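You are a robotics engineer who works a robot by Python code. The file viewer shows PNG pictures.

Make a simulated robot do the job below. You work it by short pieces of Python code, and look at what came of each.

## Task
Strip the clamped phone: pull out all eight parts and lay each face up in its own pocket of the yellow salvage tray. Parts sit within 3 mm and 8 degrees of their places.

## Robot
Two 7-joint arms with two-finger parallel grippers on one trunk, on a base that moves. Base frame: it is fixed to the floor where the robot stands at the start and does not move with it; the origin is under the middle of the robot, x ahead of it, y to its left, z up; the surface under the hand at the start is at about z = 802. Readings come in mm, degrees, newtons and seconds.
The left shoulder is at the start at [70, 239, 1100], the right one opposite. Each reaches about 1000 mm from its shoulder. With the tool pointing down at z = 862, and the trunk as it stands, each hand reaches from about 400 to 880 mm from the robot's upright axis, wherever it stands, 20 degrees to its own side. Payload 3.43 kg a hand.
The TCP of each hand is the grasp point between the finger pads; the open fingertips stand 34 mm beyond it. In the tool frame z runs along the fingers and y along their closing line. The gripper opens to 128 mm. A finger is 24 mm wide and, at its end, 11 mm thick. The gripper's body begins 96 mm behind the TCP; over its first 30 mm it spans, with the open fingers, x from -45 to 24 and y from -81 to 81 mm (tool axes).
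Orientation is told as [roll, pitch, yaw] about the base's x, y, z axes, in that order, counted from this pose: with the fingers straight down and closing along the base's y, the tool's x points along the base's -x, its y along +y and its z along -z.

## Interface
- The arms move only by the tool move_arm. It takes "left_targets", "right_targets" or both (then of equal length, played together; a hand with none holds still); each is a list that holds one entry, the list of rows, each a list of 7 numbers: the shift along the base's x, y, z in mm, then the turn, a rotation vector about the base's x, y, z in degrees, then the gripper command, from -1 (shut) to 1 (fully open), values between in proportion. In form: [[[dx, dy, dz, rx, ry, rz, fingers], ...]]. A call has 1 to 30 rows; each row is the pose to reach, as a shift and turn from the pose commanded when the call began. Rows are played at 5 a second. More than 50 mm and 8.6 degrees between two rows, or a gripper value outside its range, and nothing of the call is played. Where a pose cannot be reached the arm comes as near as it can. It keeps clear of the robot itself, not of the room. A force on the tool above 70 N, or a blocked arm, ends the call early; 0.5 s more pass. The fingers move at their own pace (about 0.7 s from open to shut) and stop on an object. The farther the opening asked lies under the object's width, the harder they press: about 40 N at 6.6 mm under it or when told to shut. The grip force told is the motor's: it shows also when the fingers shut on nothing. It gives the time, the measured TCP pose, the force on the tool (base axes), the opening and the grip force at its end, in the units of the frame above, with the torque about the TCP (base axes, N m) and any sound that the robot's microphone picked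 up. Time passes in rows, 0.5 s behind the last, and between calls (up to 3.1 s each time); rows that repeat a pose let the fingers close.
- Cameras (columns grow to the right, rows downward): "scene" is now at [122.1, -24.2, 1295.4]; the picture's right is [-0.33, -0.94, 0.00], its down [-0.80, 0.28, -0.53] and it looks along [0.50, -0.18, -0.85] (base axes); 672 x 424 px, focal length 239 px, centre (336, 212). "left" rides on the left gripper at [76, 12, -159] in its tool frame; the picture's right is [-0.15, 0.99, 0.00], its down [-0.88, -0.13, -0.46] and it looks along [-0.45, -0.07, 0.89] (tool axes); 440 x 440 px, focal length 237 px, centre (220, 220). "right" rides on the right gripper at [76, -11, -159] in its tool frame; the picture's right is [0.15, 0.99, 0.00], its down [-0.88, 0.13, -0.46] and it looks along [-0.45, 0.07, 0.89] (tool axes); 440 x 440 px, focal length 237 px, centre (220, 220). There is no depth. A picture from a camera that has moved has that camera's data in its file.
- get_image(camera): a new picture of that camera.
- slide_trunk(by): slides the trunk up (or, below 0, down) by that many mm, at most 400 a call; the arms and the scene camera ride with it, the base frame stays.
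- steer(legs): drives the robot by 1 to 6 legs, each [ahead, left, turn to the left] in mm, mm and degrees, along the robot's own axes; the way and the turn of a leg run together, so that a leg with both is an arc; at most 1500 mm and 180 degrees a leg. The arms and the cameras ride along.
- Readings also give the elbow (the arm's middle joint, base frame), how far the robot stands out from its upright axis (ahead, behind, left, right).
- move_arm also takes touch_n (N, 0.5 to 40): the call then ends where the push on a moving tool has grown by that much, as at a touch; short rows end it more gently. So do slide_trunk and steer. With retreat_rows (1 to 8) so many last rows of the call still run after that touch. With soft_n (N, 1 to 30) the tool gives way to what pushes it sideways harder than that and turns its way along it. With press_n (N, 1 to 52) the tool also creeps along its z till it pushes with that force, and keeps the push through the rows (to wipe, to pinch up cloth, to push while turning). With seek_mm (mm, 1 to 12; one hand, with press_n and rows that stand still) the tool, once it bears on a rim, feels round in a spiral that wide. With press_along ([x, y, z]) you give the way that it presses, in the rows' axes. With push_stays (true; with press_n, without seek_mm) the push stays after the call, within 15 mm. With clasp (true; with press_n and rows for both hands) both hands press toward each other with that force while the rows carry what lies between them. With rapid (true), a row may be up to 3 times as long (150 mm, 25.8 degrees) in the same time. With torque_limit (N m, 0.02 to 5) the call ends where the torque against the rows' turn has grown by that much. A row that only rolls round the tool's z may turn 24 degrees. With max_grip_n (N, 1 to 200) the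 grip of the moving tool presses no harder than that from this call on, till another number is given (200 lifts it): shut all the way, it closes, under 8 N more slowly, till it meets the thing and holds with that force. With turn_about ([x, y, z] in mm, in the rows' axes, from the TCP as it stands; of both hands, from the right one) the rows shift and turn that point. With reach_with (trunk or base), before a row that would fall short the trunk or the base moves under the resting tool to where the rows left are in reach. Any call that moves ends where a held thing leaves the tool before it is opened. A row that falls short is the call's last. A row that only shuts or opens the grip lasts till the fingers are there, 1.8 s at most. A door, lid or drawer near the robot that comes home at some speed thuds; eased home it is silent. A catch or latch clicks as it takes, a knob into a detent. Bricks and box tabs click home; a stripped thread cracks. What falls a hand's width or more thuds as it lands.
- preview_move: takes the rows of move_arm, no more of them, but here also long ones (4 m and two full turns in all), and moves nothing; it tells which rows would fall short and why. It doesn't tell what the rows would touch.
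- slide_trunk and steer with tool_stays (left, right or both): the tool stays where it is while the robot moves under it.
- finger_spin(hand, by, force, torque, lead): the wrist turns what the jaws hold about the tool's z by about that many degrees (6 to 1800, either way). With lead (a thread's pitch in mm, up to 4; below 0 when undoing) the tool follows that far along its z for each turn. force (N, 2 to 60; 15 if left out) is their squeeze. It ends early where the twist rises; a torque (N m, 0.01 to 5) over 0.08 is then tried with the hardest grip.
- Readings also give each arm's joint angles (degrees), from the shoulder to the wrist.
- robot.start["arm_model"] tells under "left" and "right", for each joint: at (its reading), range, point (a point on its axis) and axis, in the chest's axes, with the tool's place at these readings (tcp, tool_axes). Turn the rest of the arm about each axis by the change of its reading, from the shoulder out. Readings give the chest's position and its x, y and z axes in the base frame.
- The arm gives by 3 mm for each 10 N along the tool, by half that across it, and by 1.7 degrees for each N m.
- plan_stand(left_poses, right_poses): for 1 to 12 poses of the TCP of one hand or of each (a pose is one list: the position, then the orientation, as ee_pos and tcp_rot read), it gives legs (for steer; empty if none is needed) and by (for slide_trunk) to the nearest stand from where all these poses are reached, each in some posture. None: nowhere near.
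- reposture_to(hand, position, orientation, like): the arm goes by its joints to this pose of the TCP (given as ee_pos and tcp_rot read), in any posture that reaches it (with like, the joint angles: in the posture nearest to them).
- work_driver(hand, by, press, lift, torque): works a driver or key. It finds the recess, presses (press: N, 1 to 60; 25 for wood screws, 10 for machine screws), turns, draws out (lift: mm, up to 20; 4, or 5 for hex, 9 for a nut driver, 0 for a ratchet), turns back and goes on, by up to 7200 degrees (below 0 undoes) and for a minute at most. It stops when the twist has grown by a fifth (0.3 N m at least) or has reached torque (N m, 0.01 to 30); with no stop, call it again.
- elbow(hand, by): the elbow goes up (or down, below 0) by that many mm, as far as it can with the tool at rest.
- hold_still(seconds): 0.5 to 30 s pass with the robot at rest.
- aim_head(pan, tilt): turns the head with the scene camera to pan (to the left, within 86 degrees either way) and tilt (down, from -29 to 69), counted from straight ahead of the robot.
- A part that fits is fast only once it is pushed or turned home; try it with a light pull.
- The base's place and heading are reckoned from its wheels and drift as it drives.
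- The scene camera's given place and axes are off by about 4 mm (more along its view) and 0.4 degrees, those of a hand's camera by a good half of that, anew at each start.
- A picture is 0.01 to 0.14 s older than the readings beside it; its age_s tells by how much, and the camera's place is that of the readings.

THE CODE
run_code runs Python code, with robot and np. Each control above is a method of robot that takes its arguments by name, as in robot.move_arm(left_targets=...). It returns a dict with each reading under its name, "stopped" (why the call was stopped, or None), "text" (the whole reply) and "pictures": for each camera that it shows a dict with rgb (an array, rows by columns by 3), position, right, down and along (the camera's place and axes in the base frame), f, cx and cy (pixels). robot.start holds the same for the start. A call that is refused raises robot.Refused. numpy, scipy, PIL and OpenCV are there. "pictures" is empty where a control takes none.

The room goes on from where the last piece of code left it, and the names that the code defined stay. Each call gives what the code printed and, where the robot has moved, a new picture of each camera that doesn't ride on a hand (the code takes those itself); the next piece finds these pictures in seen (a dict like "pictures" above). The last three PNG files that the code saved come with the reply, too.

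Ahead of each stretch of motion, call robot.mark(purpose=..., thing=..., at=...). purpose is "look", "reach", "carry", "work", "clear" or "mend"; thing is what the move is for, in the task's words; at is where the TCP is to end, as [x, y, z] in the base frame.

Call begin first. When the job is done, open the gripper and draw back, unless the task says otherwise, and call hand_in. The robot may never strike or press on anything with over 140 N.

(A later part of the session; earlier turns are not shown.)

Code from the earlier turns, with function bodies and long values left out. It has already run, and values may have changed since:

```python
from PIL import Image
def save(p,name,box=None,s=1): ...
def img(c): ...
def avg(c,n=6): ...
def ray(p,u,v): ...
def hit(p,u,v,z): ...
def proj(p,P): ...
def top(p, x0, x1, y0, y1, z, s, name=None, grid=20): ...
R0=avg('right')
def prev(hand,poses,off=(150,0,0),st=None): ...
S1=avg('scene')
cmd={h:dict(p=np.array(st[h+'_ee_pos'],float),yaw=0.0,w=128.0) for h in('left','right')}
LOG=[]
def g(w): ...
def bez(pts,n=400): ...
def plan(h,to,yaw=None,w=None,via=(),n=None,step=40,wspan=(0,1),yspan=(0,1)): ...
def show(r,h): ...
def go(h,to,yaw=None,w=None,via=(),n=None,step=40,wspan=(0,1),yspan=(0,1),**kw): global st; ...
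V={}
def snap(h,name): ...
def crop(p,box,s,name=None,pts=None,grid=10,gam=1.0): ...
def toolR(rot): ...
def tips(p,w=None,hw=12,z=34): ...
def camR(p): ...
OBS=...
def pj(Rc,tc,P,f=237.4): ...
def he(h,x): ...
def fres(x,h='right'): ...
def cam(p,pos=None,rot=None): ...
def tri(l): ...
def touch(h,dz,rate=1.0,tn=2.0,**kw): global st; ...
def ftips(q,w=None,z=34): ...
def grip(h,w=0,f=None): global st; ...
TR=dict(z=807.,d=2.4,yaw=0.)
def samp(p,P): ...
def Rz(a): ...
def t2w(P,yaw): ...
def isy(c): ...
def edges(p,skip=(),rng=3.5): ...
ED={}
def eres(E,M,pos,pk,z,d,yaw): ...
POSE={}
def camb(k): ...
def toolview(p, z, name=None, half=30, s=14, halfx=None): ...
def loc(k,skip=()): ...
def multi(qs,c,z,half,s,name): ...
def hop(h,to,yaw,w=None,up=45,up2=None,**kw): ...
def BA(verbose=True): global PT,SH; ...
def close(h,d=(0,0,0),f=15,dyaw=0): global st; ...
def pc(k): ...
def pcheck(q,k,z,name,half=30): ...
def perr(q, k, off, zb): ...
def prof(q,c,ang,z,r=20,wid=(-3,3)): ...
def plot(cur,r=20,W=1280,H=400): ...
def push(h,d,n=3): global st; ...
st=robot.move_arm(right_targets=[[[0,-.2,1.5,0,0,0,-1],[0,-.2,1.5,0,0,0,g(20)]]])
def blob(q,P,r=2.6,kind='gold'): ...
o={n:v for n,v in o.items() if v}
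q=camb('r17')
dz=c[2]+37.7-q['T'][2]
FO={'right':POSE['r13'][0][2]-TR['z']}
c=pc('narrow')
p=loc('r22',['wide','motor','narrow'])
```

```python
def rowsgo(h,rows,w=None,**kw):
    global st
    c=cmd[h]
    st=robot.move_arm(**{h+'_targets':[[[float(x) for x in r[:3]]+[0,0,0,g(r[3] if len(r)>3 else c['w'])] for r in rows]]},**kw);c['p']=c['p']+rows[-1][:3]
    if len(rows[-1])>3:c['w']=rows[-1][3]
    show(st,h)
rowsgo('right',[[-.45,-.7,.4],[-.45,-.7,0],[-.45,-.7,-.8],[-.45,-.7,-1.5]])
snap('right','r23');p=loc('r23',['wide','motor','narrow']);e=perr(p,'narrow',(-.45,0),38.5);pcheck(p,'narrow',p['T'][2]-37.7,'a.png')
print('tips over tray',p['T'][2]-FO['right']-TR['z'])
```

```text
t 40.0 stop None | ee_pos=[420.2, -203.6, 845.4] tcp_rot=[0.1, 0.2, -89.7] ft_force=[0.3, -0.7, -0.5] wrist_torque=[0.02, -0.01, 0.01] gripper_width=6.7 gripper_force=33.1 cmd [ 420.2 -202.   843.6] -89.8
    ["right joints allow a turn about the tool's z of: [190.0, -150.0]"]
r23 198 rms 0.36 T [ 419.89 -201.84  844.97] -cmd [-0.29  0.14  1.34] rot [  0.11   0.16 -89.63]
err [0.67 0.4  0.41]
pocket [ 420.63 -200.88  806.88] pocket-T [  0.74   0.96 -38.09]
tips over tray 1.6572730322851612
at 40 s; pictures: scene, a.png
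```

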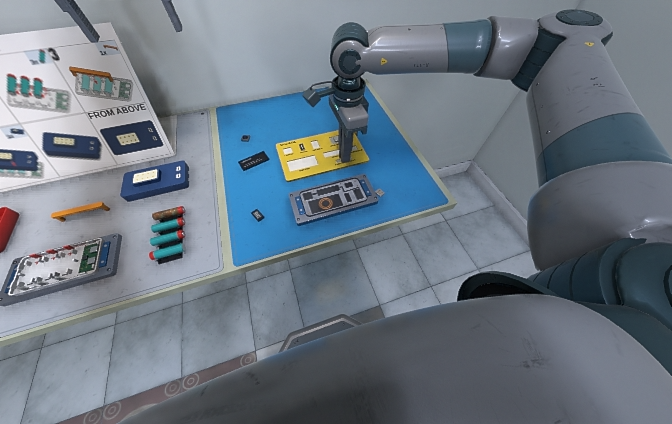

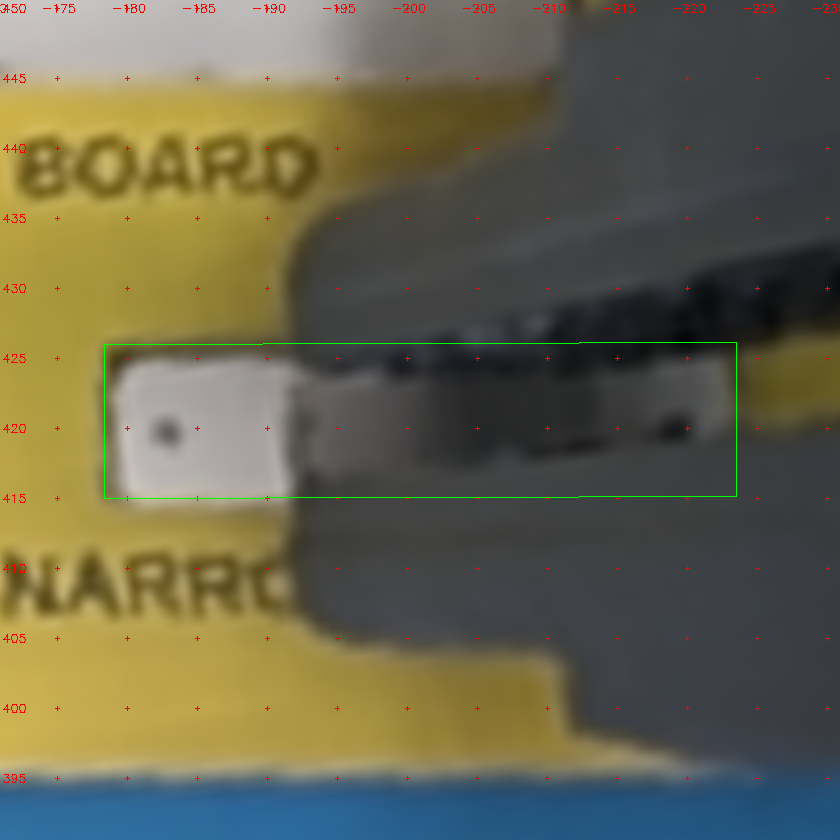

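```python
snap('right','r24');p=loc('r24',['wide','motor','narrow']);e=perr(p,'narrow',(-.45,0),38.5)
for h,c,r in LOG[-3:]: print(r['right_joint angles'],r['chest position'],r['trunk travel left (down, up)'])
print(st['text'])
```

```text
r24 198 rms 0.36 T [ 419.89 -201.84  844.97] -cmd [-0.29  0.14  1.34] rot [  0.11   0.16 -89.63]
err [0.67 0.4  0.41]
[93.9, 44.4, -92.5, 134.1, -87.9, 88.3, -0.3] [-144.0, -1.5, 1099.3] [-580.0, 360.0]
[91.7, 42.2, -94.1, 110.6, -90.1, 86.6, -21.9] [-143.6, -1.5, 1096.6] [-580.0, 360.0]
[91.5, 42.0, -94.1, 110.4, -90.2, 86.5, -21.9] [-143.6, -1.4, 1096.5] [-577.0, 363.0]
t: 40.0
left_ee_pos: [570.4, 154.4, 1129.1]
left_tcp_rot: [0.1, 0.1, 0.1]
left_ft_force: [0.2, -0.1, 0.0]
left_wrist_torque: [0.03, 0.01, -0.06]
left_gripper_width: 127.9
left_gripper_force: 0.1
left_joint angles: [109.7, 18.0, -82.8, 57.5, -80.8, 111.0, -137.4]
left_elbow: [313.5, 338.1, 1243.8]
right_ee_pos: [420.2, -203.6, 845.4]
right_tcp_rot: [0.1, 0.2, -89.7]
right_ft_force: [0.3, -0.7, -0.5]
right_wrist_torque: [0.02, -0.01, 0.01]
right_gripper_width: 6.7
right_gripper_force: 33.1
right_joint angles: [91.4, 42.3, -94.1, 110.7, -90.4, 86.4, -21.8]
right_elbow: [260.7, -504.3, 1103.2]
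right joints allow a turn about the tool's z of: [190.0, -150.0]
trunk travel left (down, up): [-577.0, 363.0]
robot x, y, heading: [-146.8, -1.4, -0.1]
stands out: [777.0, 299.0, 419.0, 575.0]
chest position: [-143.5, -1.4, 1096.6]
chest axes: [[1.0, 0.0008, -0.0048], [-0.0008, 1.0, 0.0005], [0.0048, -0.0005, 1.0]]
head pan, tilt: [-19.1, 57.4]
at 40 s; pictures: none, as the robot has not moved
```

```python
rowsgo('right',[[.25,.15,0],[.45,.3,0]])
snap('right','r25');p=loc('r25',['wide','motor','narrow']);e=perr(p,'narrow',(-.45,0),38.5)
if np.abs(e[:2]).max()<.35:
    dz=p['T'][2]-FO['right']-TR['z']-.25
    rowsgo('right',[[0,0,-dz/2],[0,0,-dz]])
    snap('right','r26');p=loc('r26',['wide','motor','narrow']);e=perr(p,'narrow',(-.45,0),38.5)
pcheck(p,'narrow',p['T'][2]-37.7,'a.png')
print('tips over tray',p['T'][2]-FO['right']-TR['z'])
```

```text
t 40.5 stop None | ee_pos=[419.4, -201.2, 844.8] tcp_rot=[0.0, 0.2, -89.7] ft_force=[-0.1, -0.1, -0.2] wrist_torque=[0.02, 0.02, -0.01] gripper_width=6.7 gripper_force=33.3 cmd [ 420.6 -201.7  843.6] -89.8
    ["right joints allow a turn about the tool's z of: [190.0, -150.0]"]
r25 199 rms 0.3 T [ 420.22 -201.17  844.71] -cmd [-0.4   0.52  1.07] rot [  0.09   0.15 -89.6 ]
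err [ 0.34 -0.27  0.67]
t 41.0 stop None | ee_pos=[421.1, -201.0, 843.6] tcp_rot=[0.0, 0.2, -89.7] ft_force=[-0.7, 1.1, 0.0] wrist_torque=[-0.02, 0.05, 0.0] gripper_width=6.7 gripper_force=33.4 cmd [ 420.6 -201.7  842.5] -89.8
    ["right joints allow a turn about the tool's z of: [190.0, -150.0]"]
r26 197 rms 0.32 T [ 420.88 -201.49  843.71] -cmd [0.25 0.2  1.22] rot [  0.06   0.14 -89.61]
err [-0.29  0.06  1.67]
pocket [ 420.63 -200.88  806.88] pocket-T [ -0.25   0.6  -36.83]
tips over tray 0.39942179932802446
at 41 s; pictures: scene, a.png
```

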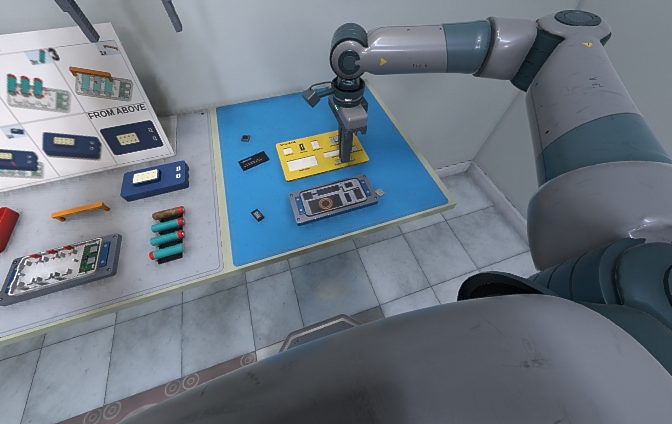

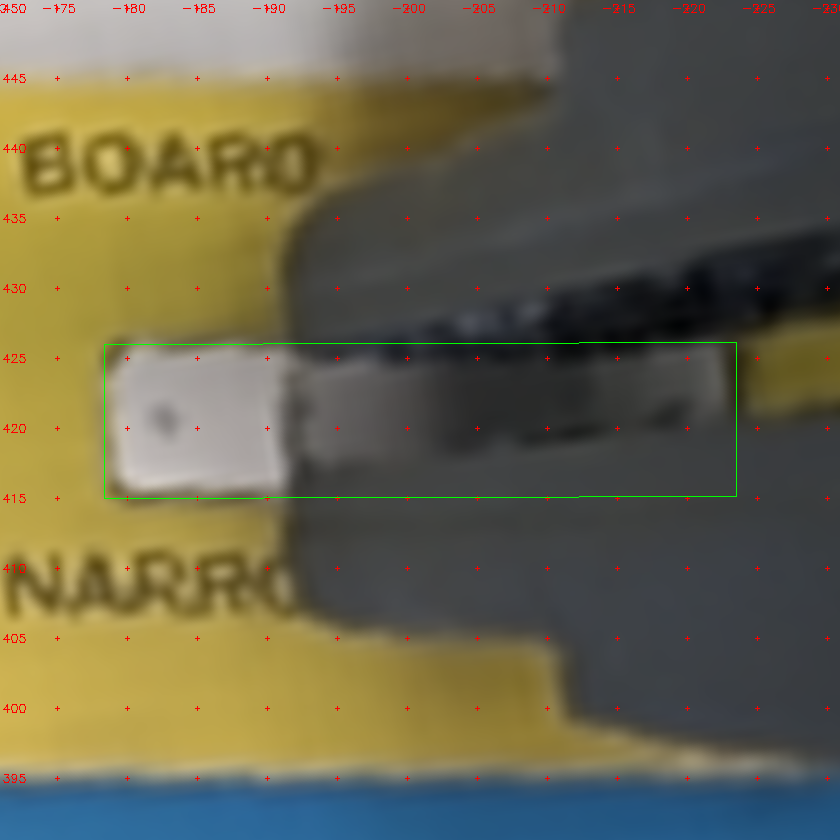

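```python
robot.mark(purpose='clear',thing='narrow bracket',at=[421,-201,843])
grip('right',15)
snap('right','r27');p=loc('r27',['wide','motor','narrow']);pcheck(p,'narrow',805.3,'a.png')
cmd['right']['p'][2]+=0.9
robot.mark(purpose='reach',thing='board',at=[582,-301,839])
hop('right',[581.7,-301,845],-126.9,30,up=38)
p=cam(snap('right','r28'));print(p['T'])
toolview(p,p['T'][2]-805,'b.png',40,11);save(p,'c.png',None,2)
```

```text
t 41.6 stop None | ee_pos=[420.3, -202.3, 843.4] tcp_rot=[-0.1, 0.2, -89.7] ft_force=[0.8, -0.4, 0.5] wrist_torque=[-0.01, 0.0, -0.04] gripper_width=14.7 gripper_force=0.0 cmd [ 420.6 -201.7  842.5] -89.8
    ["right joints allow a turn about the tool's z of: [190.0, -150.0]"]
r27 197 rms 0.3 T [ 420.98 -201.55  843.03] -cmd [0.35 0.13 0.54] rot [  0.01   0.19 -89.61]
pocket [ 420.63 -200.88  806.88] pocket-T [ -0.35   0.67 -36.15]
t 44.3 stop None | ee_pos=[582.0, -302.3, 843.9] tcp_rot=[-0.2, 0.2, -126.8] ft_force=[-0.7, -0.1, 1.0] wrist_torque=[0.01, -0.02, 0.01] gripper_width=27.9 gripper_force=0.1 cmd [ 581.7 -301.   845. ] -126.9
    ["right joints allow a turn about the tool's z of: [190.0, -150.0]"]
[ 581.98556072 -301.9658506   844.5075882 ]
at 44 s; pictures: scene, a.png, b.png, c.png
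```

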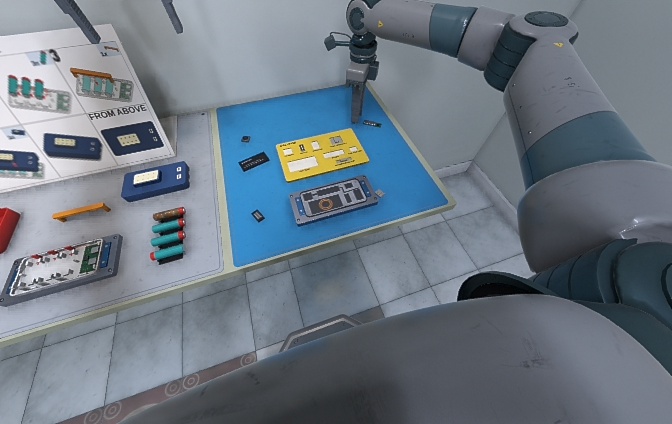

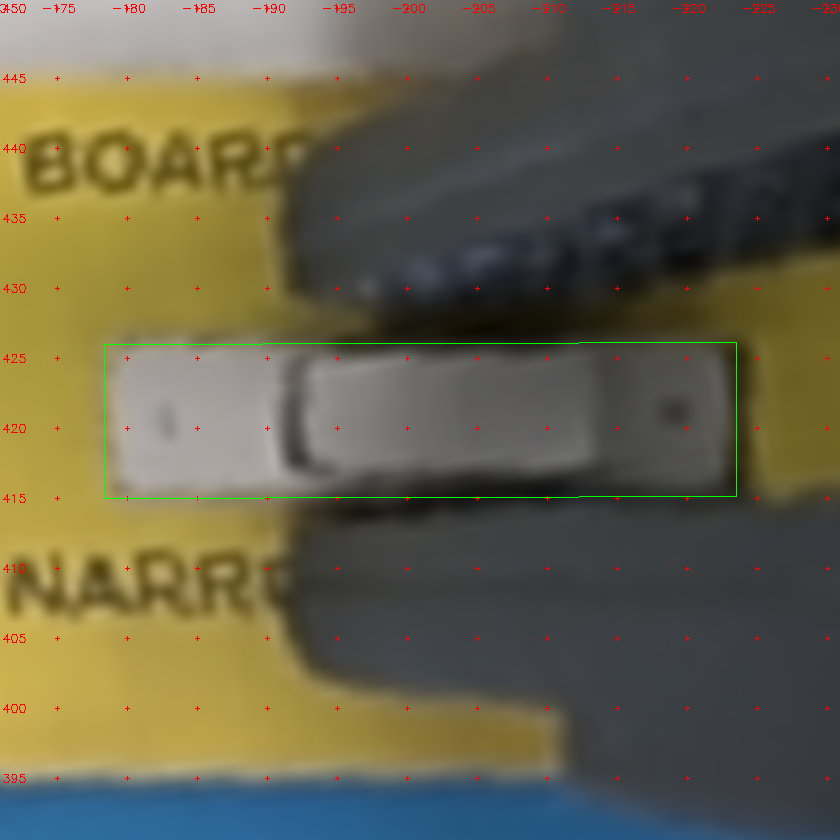

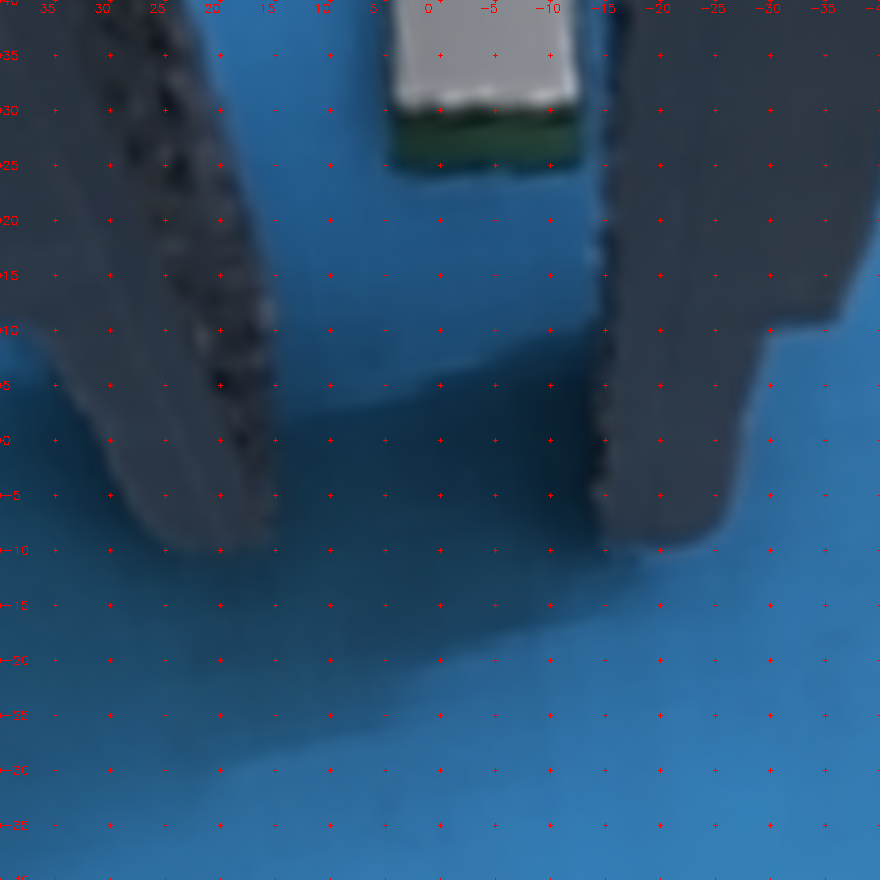

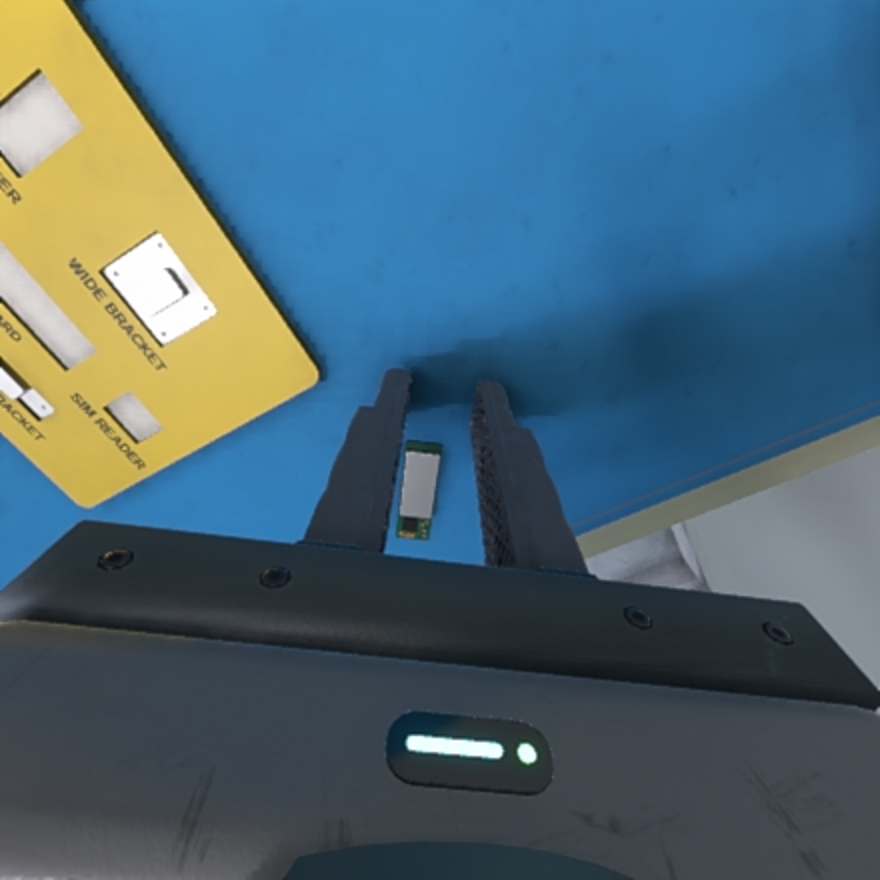

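```python
snap('right','r29');p=loc('r29',['wide','motor','narrow'])
multi([cam(V['r28']),p],(547,-343),805,40,8,'a.png')
q=toolview(p,1);top(q,15,95,-45,35,-(p['T'][2]-805),11,'b.png',5)
S2=avg('scene');Image.fromarray(np.hstack([crop(S1,(220,90,420,250),3),crop(S2,(220,90,420,250),3)])).save('c.png')
```

```text
r29 116 rms 0.48 T [ 583.11 -300.87  843.66] -cmd [ 1.41  0.13 -1.34] rot [  -0.1     0.16 -126.81]
at 44 s; pictures: a.png, b.png, c.png
```

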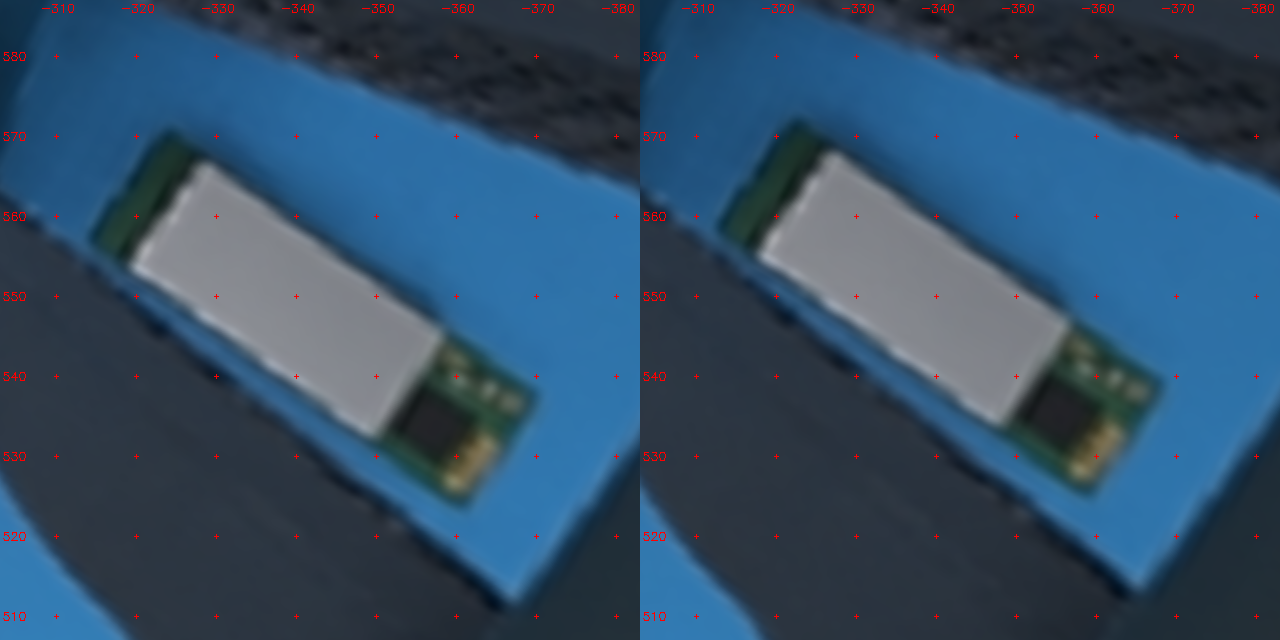

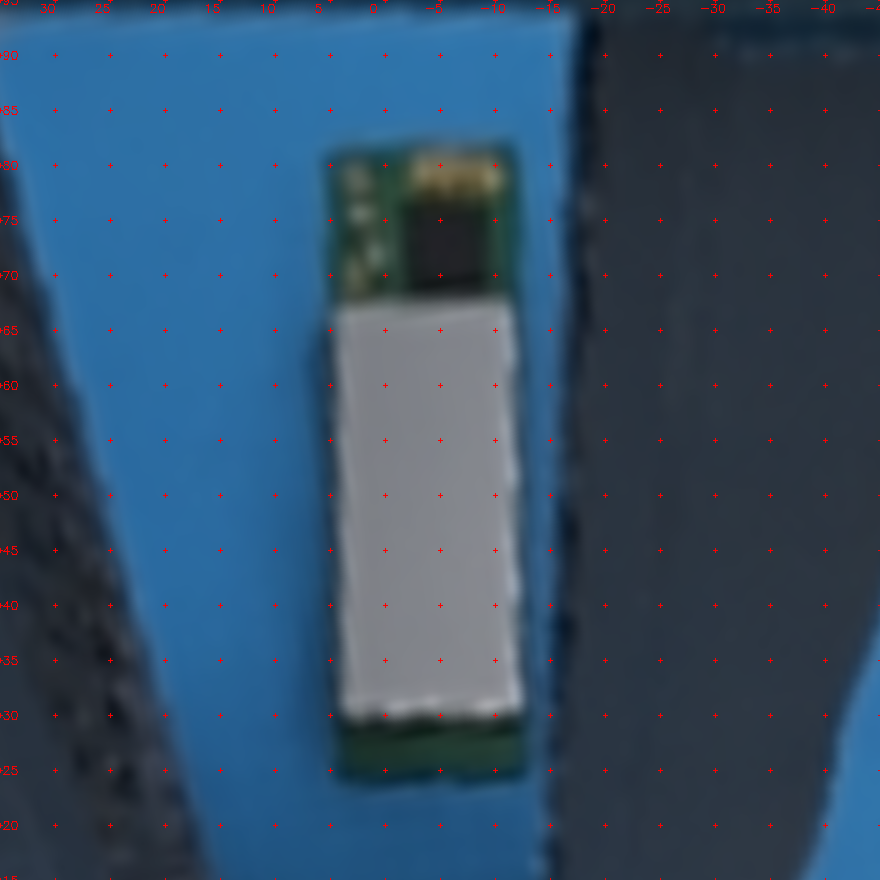

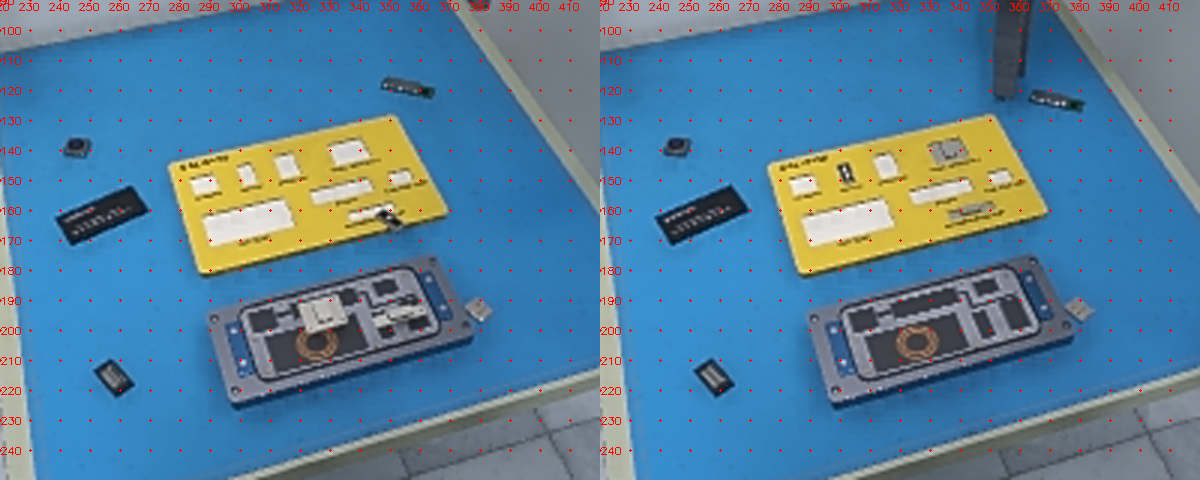

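```python
def tv2b(h,a,b): return Rz(cmd[h]['yaw'])@np.array([a,b,0.])
to=cmd['right']['p']+tv2b('right',52,-3.6)+[.7,0,-2]
robot.mark(purpose='reach',thing='board',at=[float(to[0]),float(to[1]),839])
go('right',to,-125.8,30,via=[cmd['right']['p']+[0,0,12],to+[0,0,16]],n=5)
snap('right','r30');p=loc('r30',['wide','motor','narrow']);toolview(p,p['T'][2]-805.5,'a.png',40,11)
```

```text
t 46.5 stop None | ee_pos=[547.8, -340.0, 841.2] tcp_rot=[-0.1, 0.3, -126.0] ft_force=[-0.8, -0.1, -0.8] wrist_torque=[0.01, 0.0, -0.05] gripper_width=27.9 gripper_force=0.0 cmd [ 548.3 -340.4  843. ] -125.8
    ["right joints allow a turn about the tool's z of: [190.0, -150.0]"]
r30 79 rms 0.74 T [ 549.01 -339.22  842.23] -cmd [ 0.71  1.2  -0.77] rot [  -0.01    0.27 -125.91]
at 46 s; pictures: scene, a.png
```

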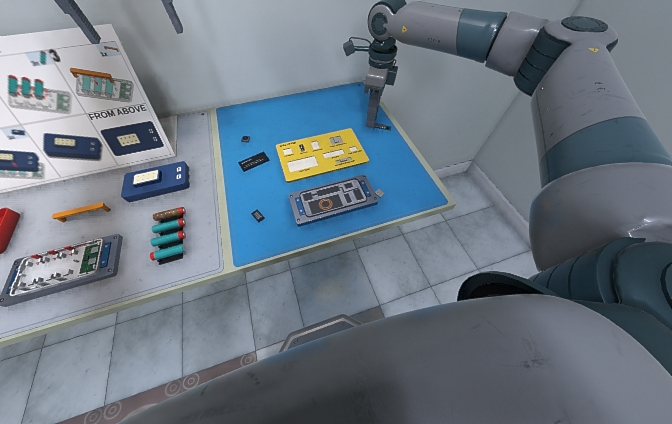

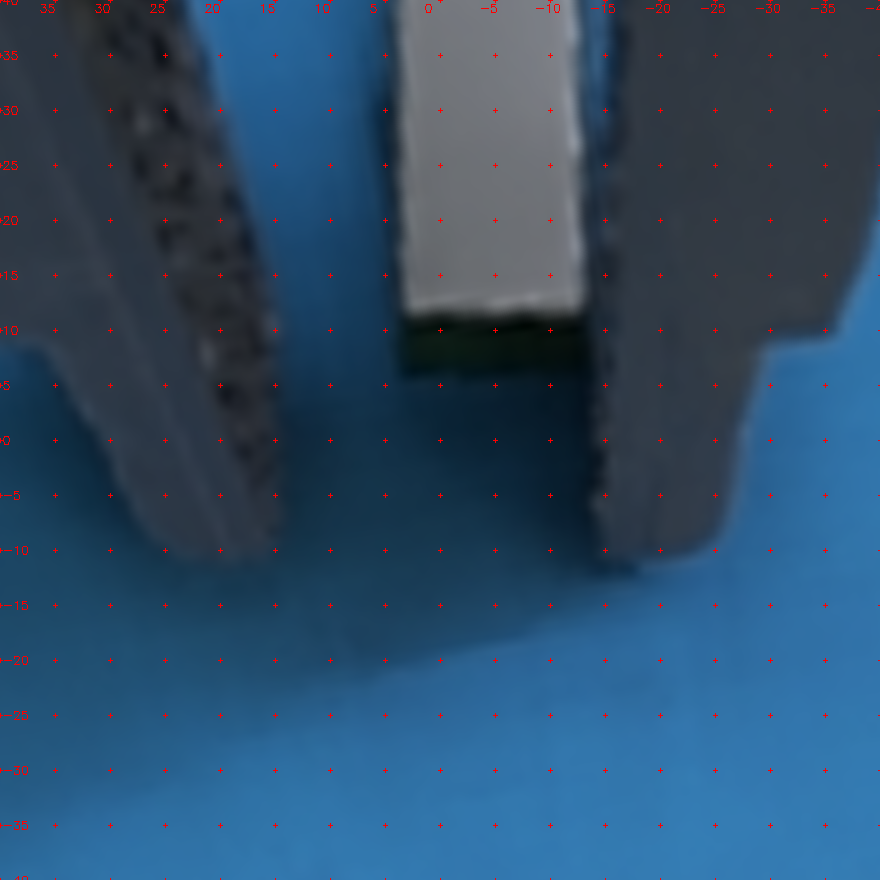

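```python
snap('right','r31');p=loc('r31',['wide','motor','narrow'])
save(p,'a.png',None,2)
ims=[]
for k in('r30','r31'):
    q=toolview(V[k],1);top(q,-15,85,-30,30,-(p['T'][2]-805.5),9,'t.bmp',5);ims.append(np.array(Image.open('t.bmp')))
Image.fromarray(np.hstack(ims)).save('b.png')
S3=avg('scene');top(S3,440,720,-460,-200,802,3.5,'c.png')
print(st['text'])
```

```text
r31 79 rms 0.74 T [ 549.01 -339.22  842.23] -cmd [ 0.71  1.2  -0.77] rot [  -0.01    0.27 -125.91]
t: 46.5
left_ee_pos: [570.4, 154.0, 1129.1]
left_tcp_rot: [0.1, 0.1, 0.1]
left_ft_force: [0.0, -0.2, -0.6]
left_wrist_torque: [0.0, -0.03, -0.02]
left_gripper_width: 127.9
left_gripper_force: 0.0
left_joint angles: [109.6, 18.1, -82.8, 58.0, -80.8, 110.8, -137.2]
left_elbow: [312.7, 340.8, 1243.5]
right_ee_pos: [547.8, -340.0, 841.2]
right_tcp_rot: [-0.1, 0.3, -126.0]
right_ft_force: [-0.8, -0.1, -0.8]
right_wrist_torque: [0.01, 0.0, -0.05]
right_gripper_width: 27.9
right_gripper_force: 0.0
right_joint angles: [90.2, 44.0, -93.2, 80.4, -89.4, 86.6, -17.6]
right_elbow: [253.6, -515.2, 1100.4]
right joints allow a turn about the tool's z of: [190.0, -150.0]
trunk travel left (down, up): [-577.0, 363.0]
robot x, y, heading: [-146.8, -1.4, -0.1]
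stands out: [777.0, 299.0, 420.0, 589.0]
chest position: [-144.7, -0.2, 1100.0]
chest axes: [[1.0, 0.0007, -0.005], [-0.0007, 1.0, 0.0008], [0.005, -0.0008, 1.0]]
head pan, tilt: [-19.1, 57.4]
at 46 s; pictures: a.png, b.png, c.png
```

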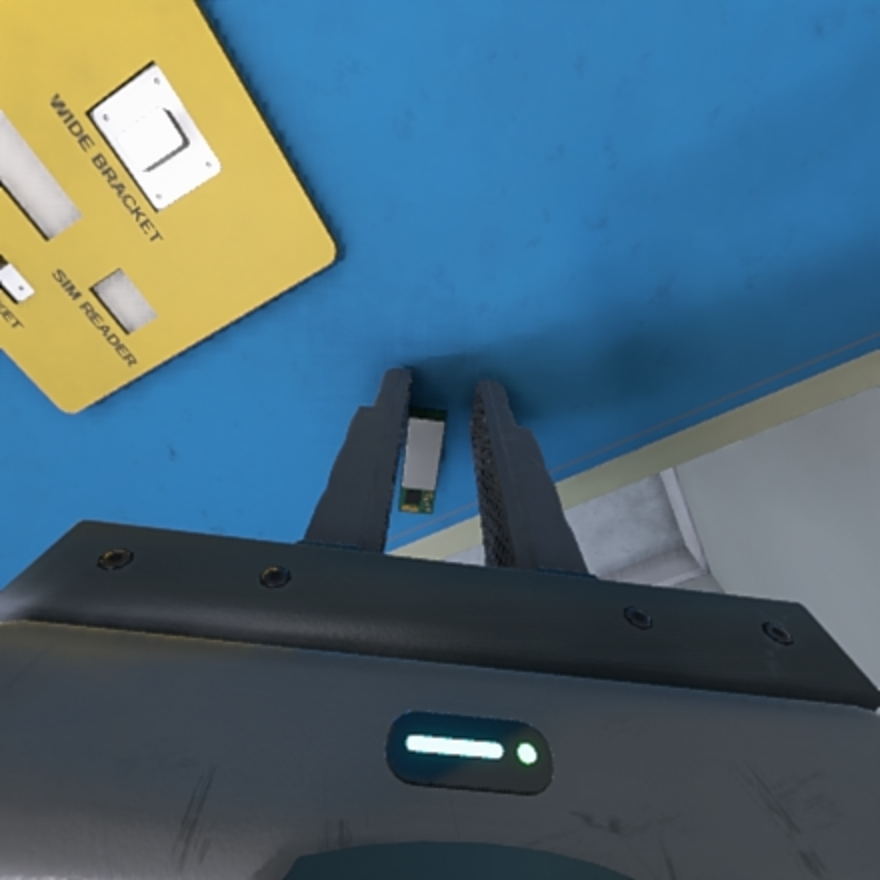

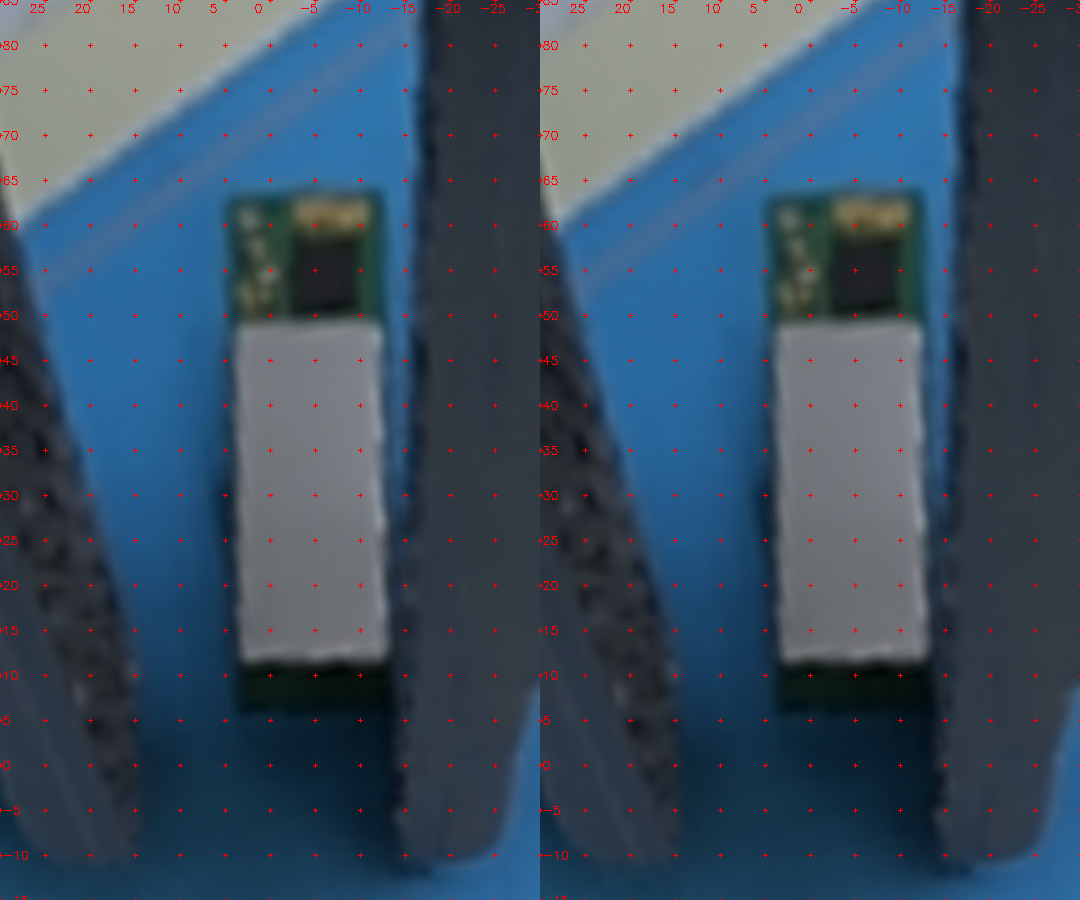

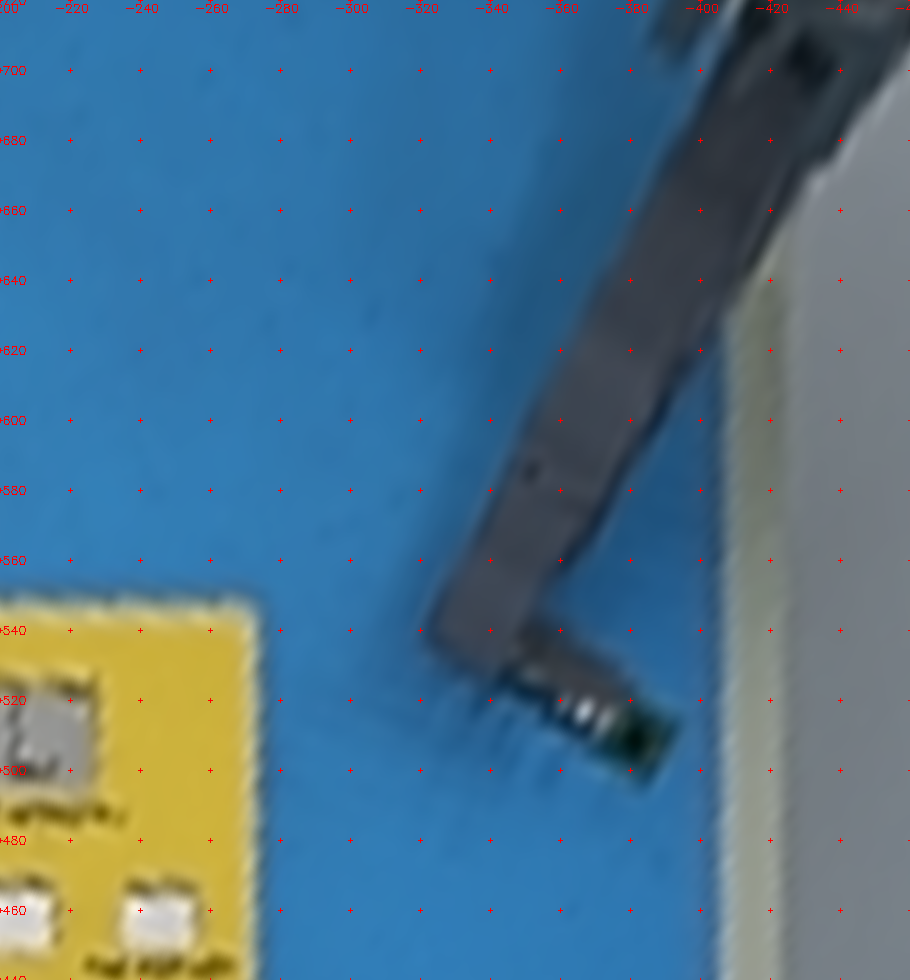

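```python
to=cmd['right']['p']+tv2b('right',33.5,-4.5)
robot.mark(purpose='mend',thing='board',at=[float(to[0]),float(to[1]),839])
go('right',to,-124.7,32,via=[cmd['right']['p']+[0,0,10],to+[0,0,12]],n=4)
snap('right','r32');p=loc('r32',['wide','motor','narrow']);toolview(p,p['T'][2]-805.5,'a.png',40,11)
```

```text
t 47.8 stop None | ee_pos=[524.5, -364.9, 843.0] tcp_rot=[-0.2, 0.2, -124.8] ft_force=[0.0, -1.1, 0.4] wrist_torque=[-0.03, 0.03, 0.01] gripper_width=31.0 gripper_force=0.1 cmd [ 525.1 -365.   843. ] -124.7
    ["right joints allow a turn about the tool's z of: [190.0, -150.0]"]
r32 70 rms 0.63 T [ 526.27 -364.13  843.27] -cmd [1.22 0.83 0.27] rot [  -0.16    0.23 -124.87]
at 48 s; pictures: scene, a.png
```

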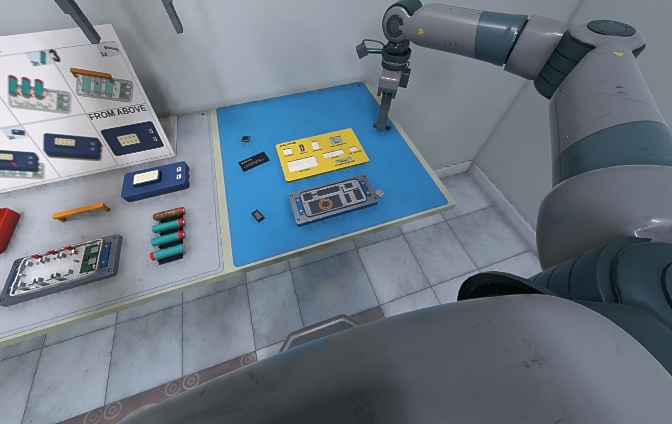

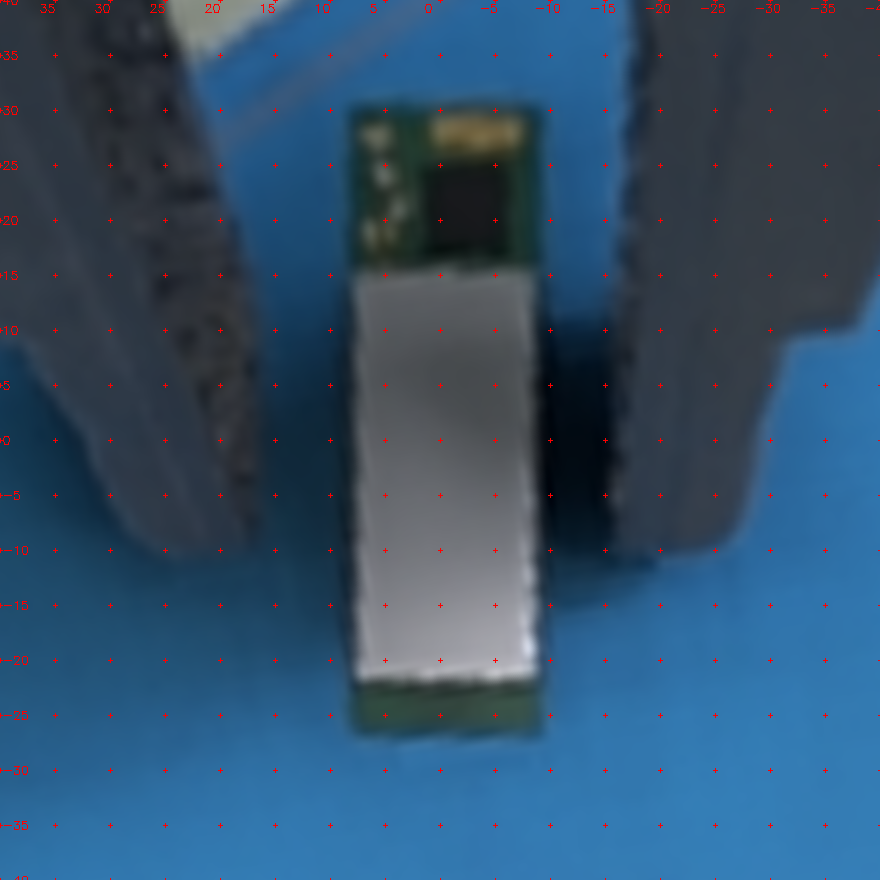

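```python
robot.mark(purpose='reach',thing='board',at=[525,-365,840])
touch('right',11,1.1)
snap('right','r33');p=loc('r33',['wide','motor','narrow']);print('mat',p['T'][2]-FO['right']);toolview(p,FO['right']-1,'a.png',40,11)
if st['stopped']:
    close('right',tv2b('right',0,-.3)+[0,0,1.5],15)
    snap('right','r34');p=loc('r34',['wide','motor','narrow']);toolview(p,FO['right']+.5,'b.png',40,11)
```

```text
t 49.9 stop stopped in row 8 (right hand): the force on the tool changed by as much as was asked; the commanded pose now lies on the row's line, as far along as the tool got | ee_pos=[525.4, -365.5, 836.0] tcp_rot=[-0.2, 0.2, -124.8] ft_force=[-0.2, 1.4, 0.7] wrist_torque=[0.01, -0.01, 0.0] gripper_width=30.9 gripper_force=0.1 cmd [ 525.1 -365.   836.4] -124.7
    ["right joints allow a turn about the tool's z of: [190.0, -150.0]", "stopped in row 8 (right hand): the force on the tool changed by as much as was asked; the commanded pose now lies on the row's line, as far along as the tool got"]
r33 66 rms 0.6 T [ 526.09 -364.07  836.72] -cmd [1.04 0.89 0.32] rot [  -0.15    0.22 -124.88]
mat 800.2906510289364
t 52.2 stop None | ee_pos=[524.5, -364.6, 839.5] tcp_rot=[0.1, 0.1, -124.6] ft_force=[0.2, 0.4, 1.5] wrist_torque=[-0.02, 0.02, 0.0] gripper_width=15.0 gripper_force=12.2 cmd [ 524.8 -364.8  837.9] -124.7
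    ["right joints allow a turn about the tool's z of: [190.0, -150.0]"]
r34 66 rms 0.61 T [ 525.39 -364.11  838.66] -cmd [0.59 0.68 0.76] rot [   0.18    0.06 -124.62]
at 52 s; pictures: scene, a.png, b.png
```

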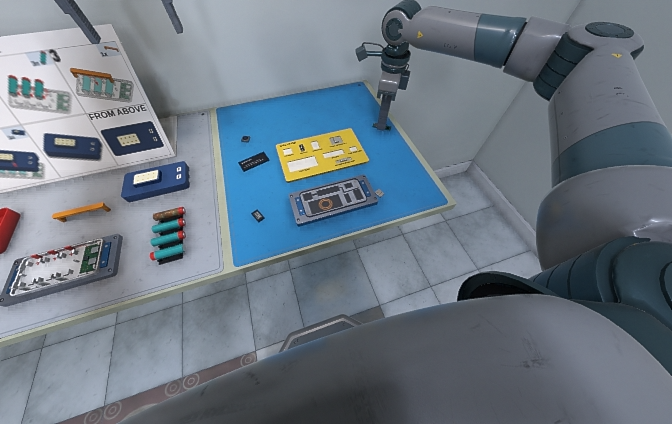

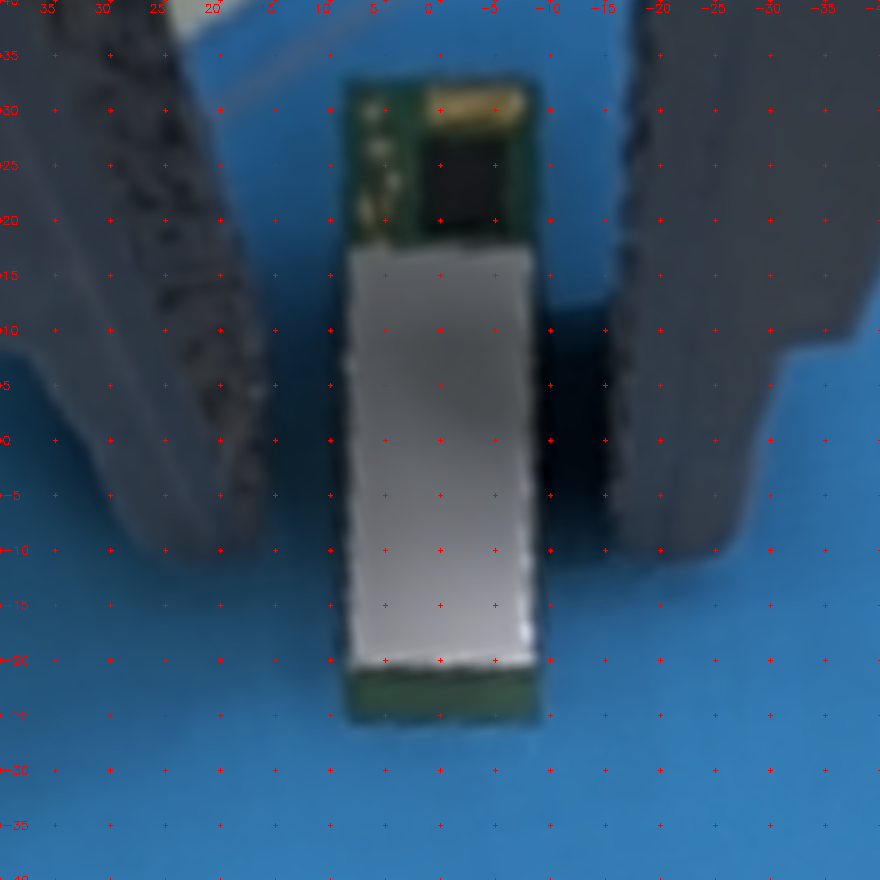

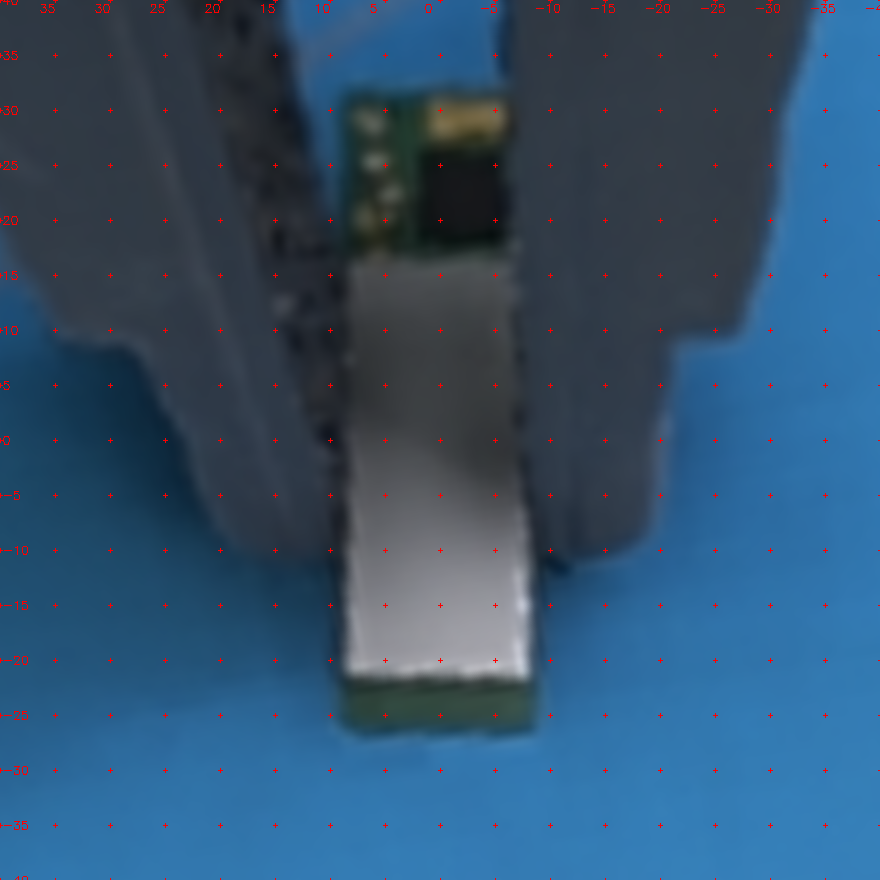

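```python
MAT=800.4
def hop2(h,to,yaw,w=None,zt=875,tail=(3,2,1),step=32,**kw):
    global st
    c=cmd[h]['p'];to=np.array(to,float);t1=to+[0,0,sum(tail)]
    rows,new=plan(h,t1,yaw,w,via=[[c[0],c[1],zt],[c[0],c[1],zt],[to[0],to[1],zt],[to[0],to[1],zt]],step=step,yspan=(.06,.93),wspan=(.2,.7))
    for d in tail: r=list(rows[-1]);r[2]-=d;rows.append(r)
    new['p']=to
    st=robot.move_arm(**{h+'_targets':[rows]},**kw);cmd[h]=new;show(st,h)
DONE=['wide','motor','narrow']
c=pc('board');off=(2.75,.1);to=c-Rz(-89.85)@[off[0],off[1],0];to[2]=TR['z']+38.4+2.5
robot.mark(purpose='carry',thing='board',at=[float(to[0]),float(to[1]),843.5])
hop2('right',to+[-.2,-.3,-.3],-90,zt=878)
snap('right','r35');p=loc('r35',DONE+['board']);e=perr(p,'board',off,38.4);pcheck(p,'board',p['T'][2]-37.8,'a.png',35);toolview(p,FO['right']+.5,'b.png',40,11)
```

```text
t 55.4 stop None | ee_pos=[453.2, -179.2, 847.8] tcp_rot=[0.1, 0.3, -90.0] ft_force=[-0.3, -0.6, 0.2] wrist_torque=[0.02, 0.03, -0.05] gripper_width=15.0 gripper_force=12.3 cmd [ 454.1 -180.3  847.5] -90
    ["right joints allow a turn about the tool's z of: [190.0, -140.0]"]
r35 215 rms 0.43 T [ 453.77 -178.49  848.26] -cmd [-0.33  1.82  0.78] rot [  0.24   0.36 -89.92]
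err [ 0.37 -1.76 -2.96]
pocket [ 454.41 -182.76  806.88] pocket-T [  0.64  -4.27 -41.38]
at 55 s; pictures: scene, a.png, b.png
```

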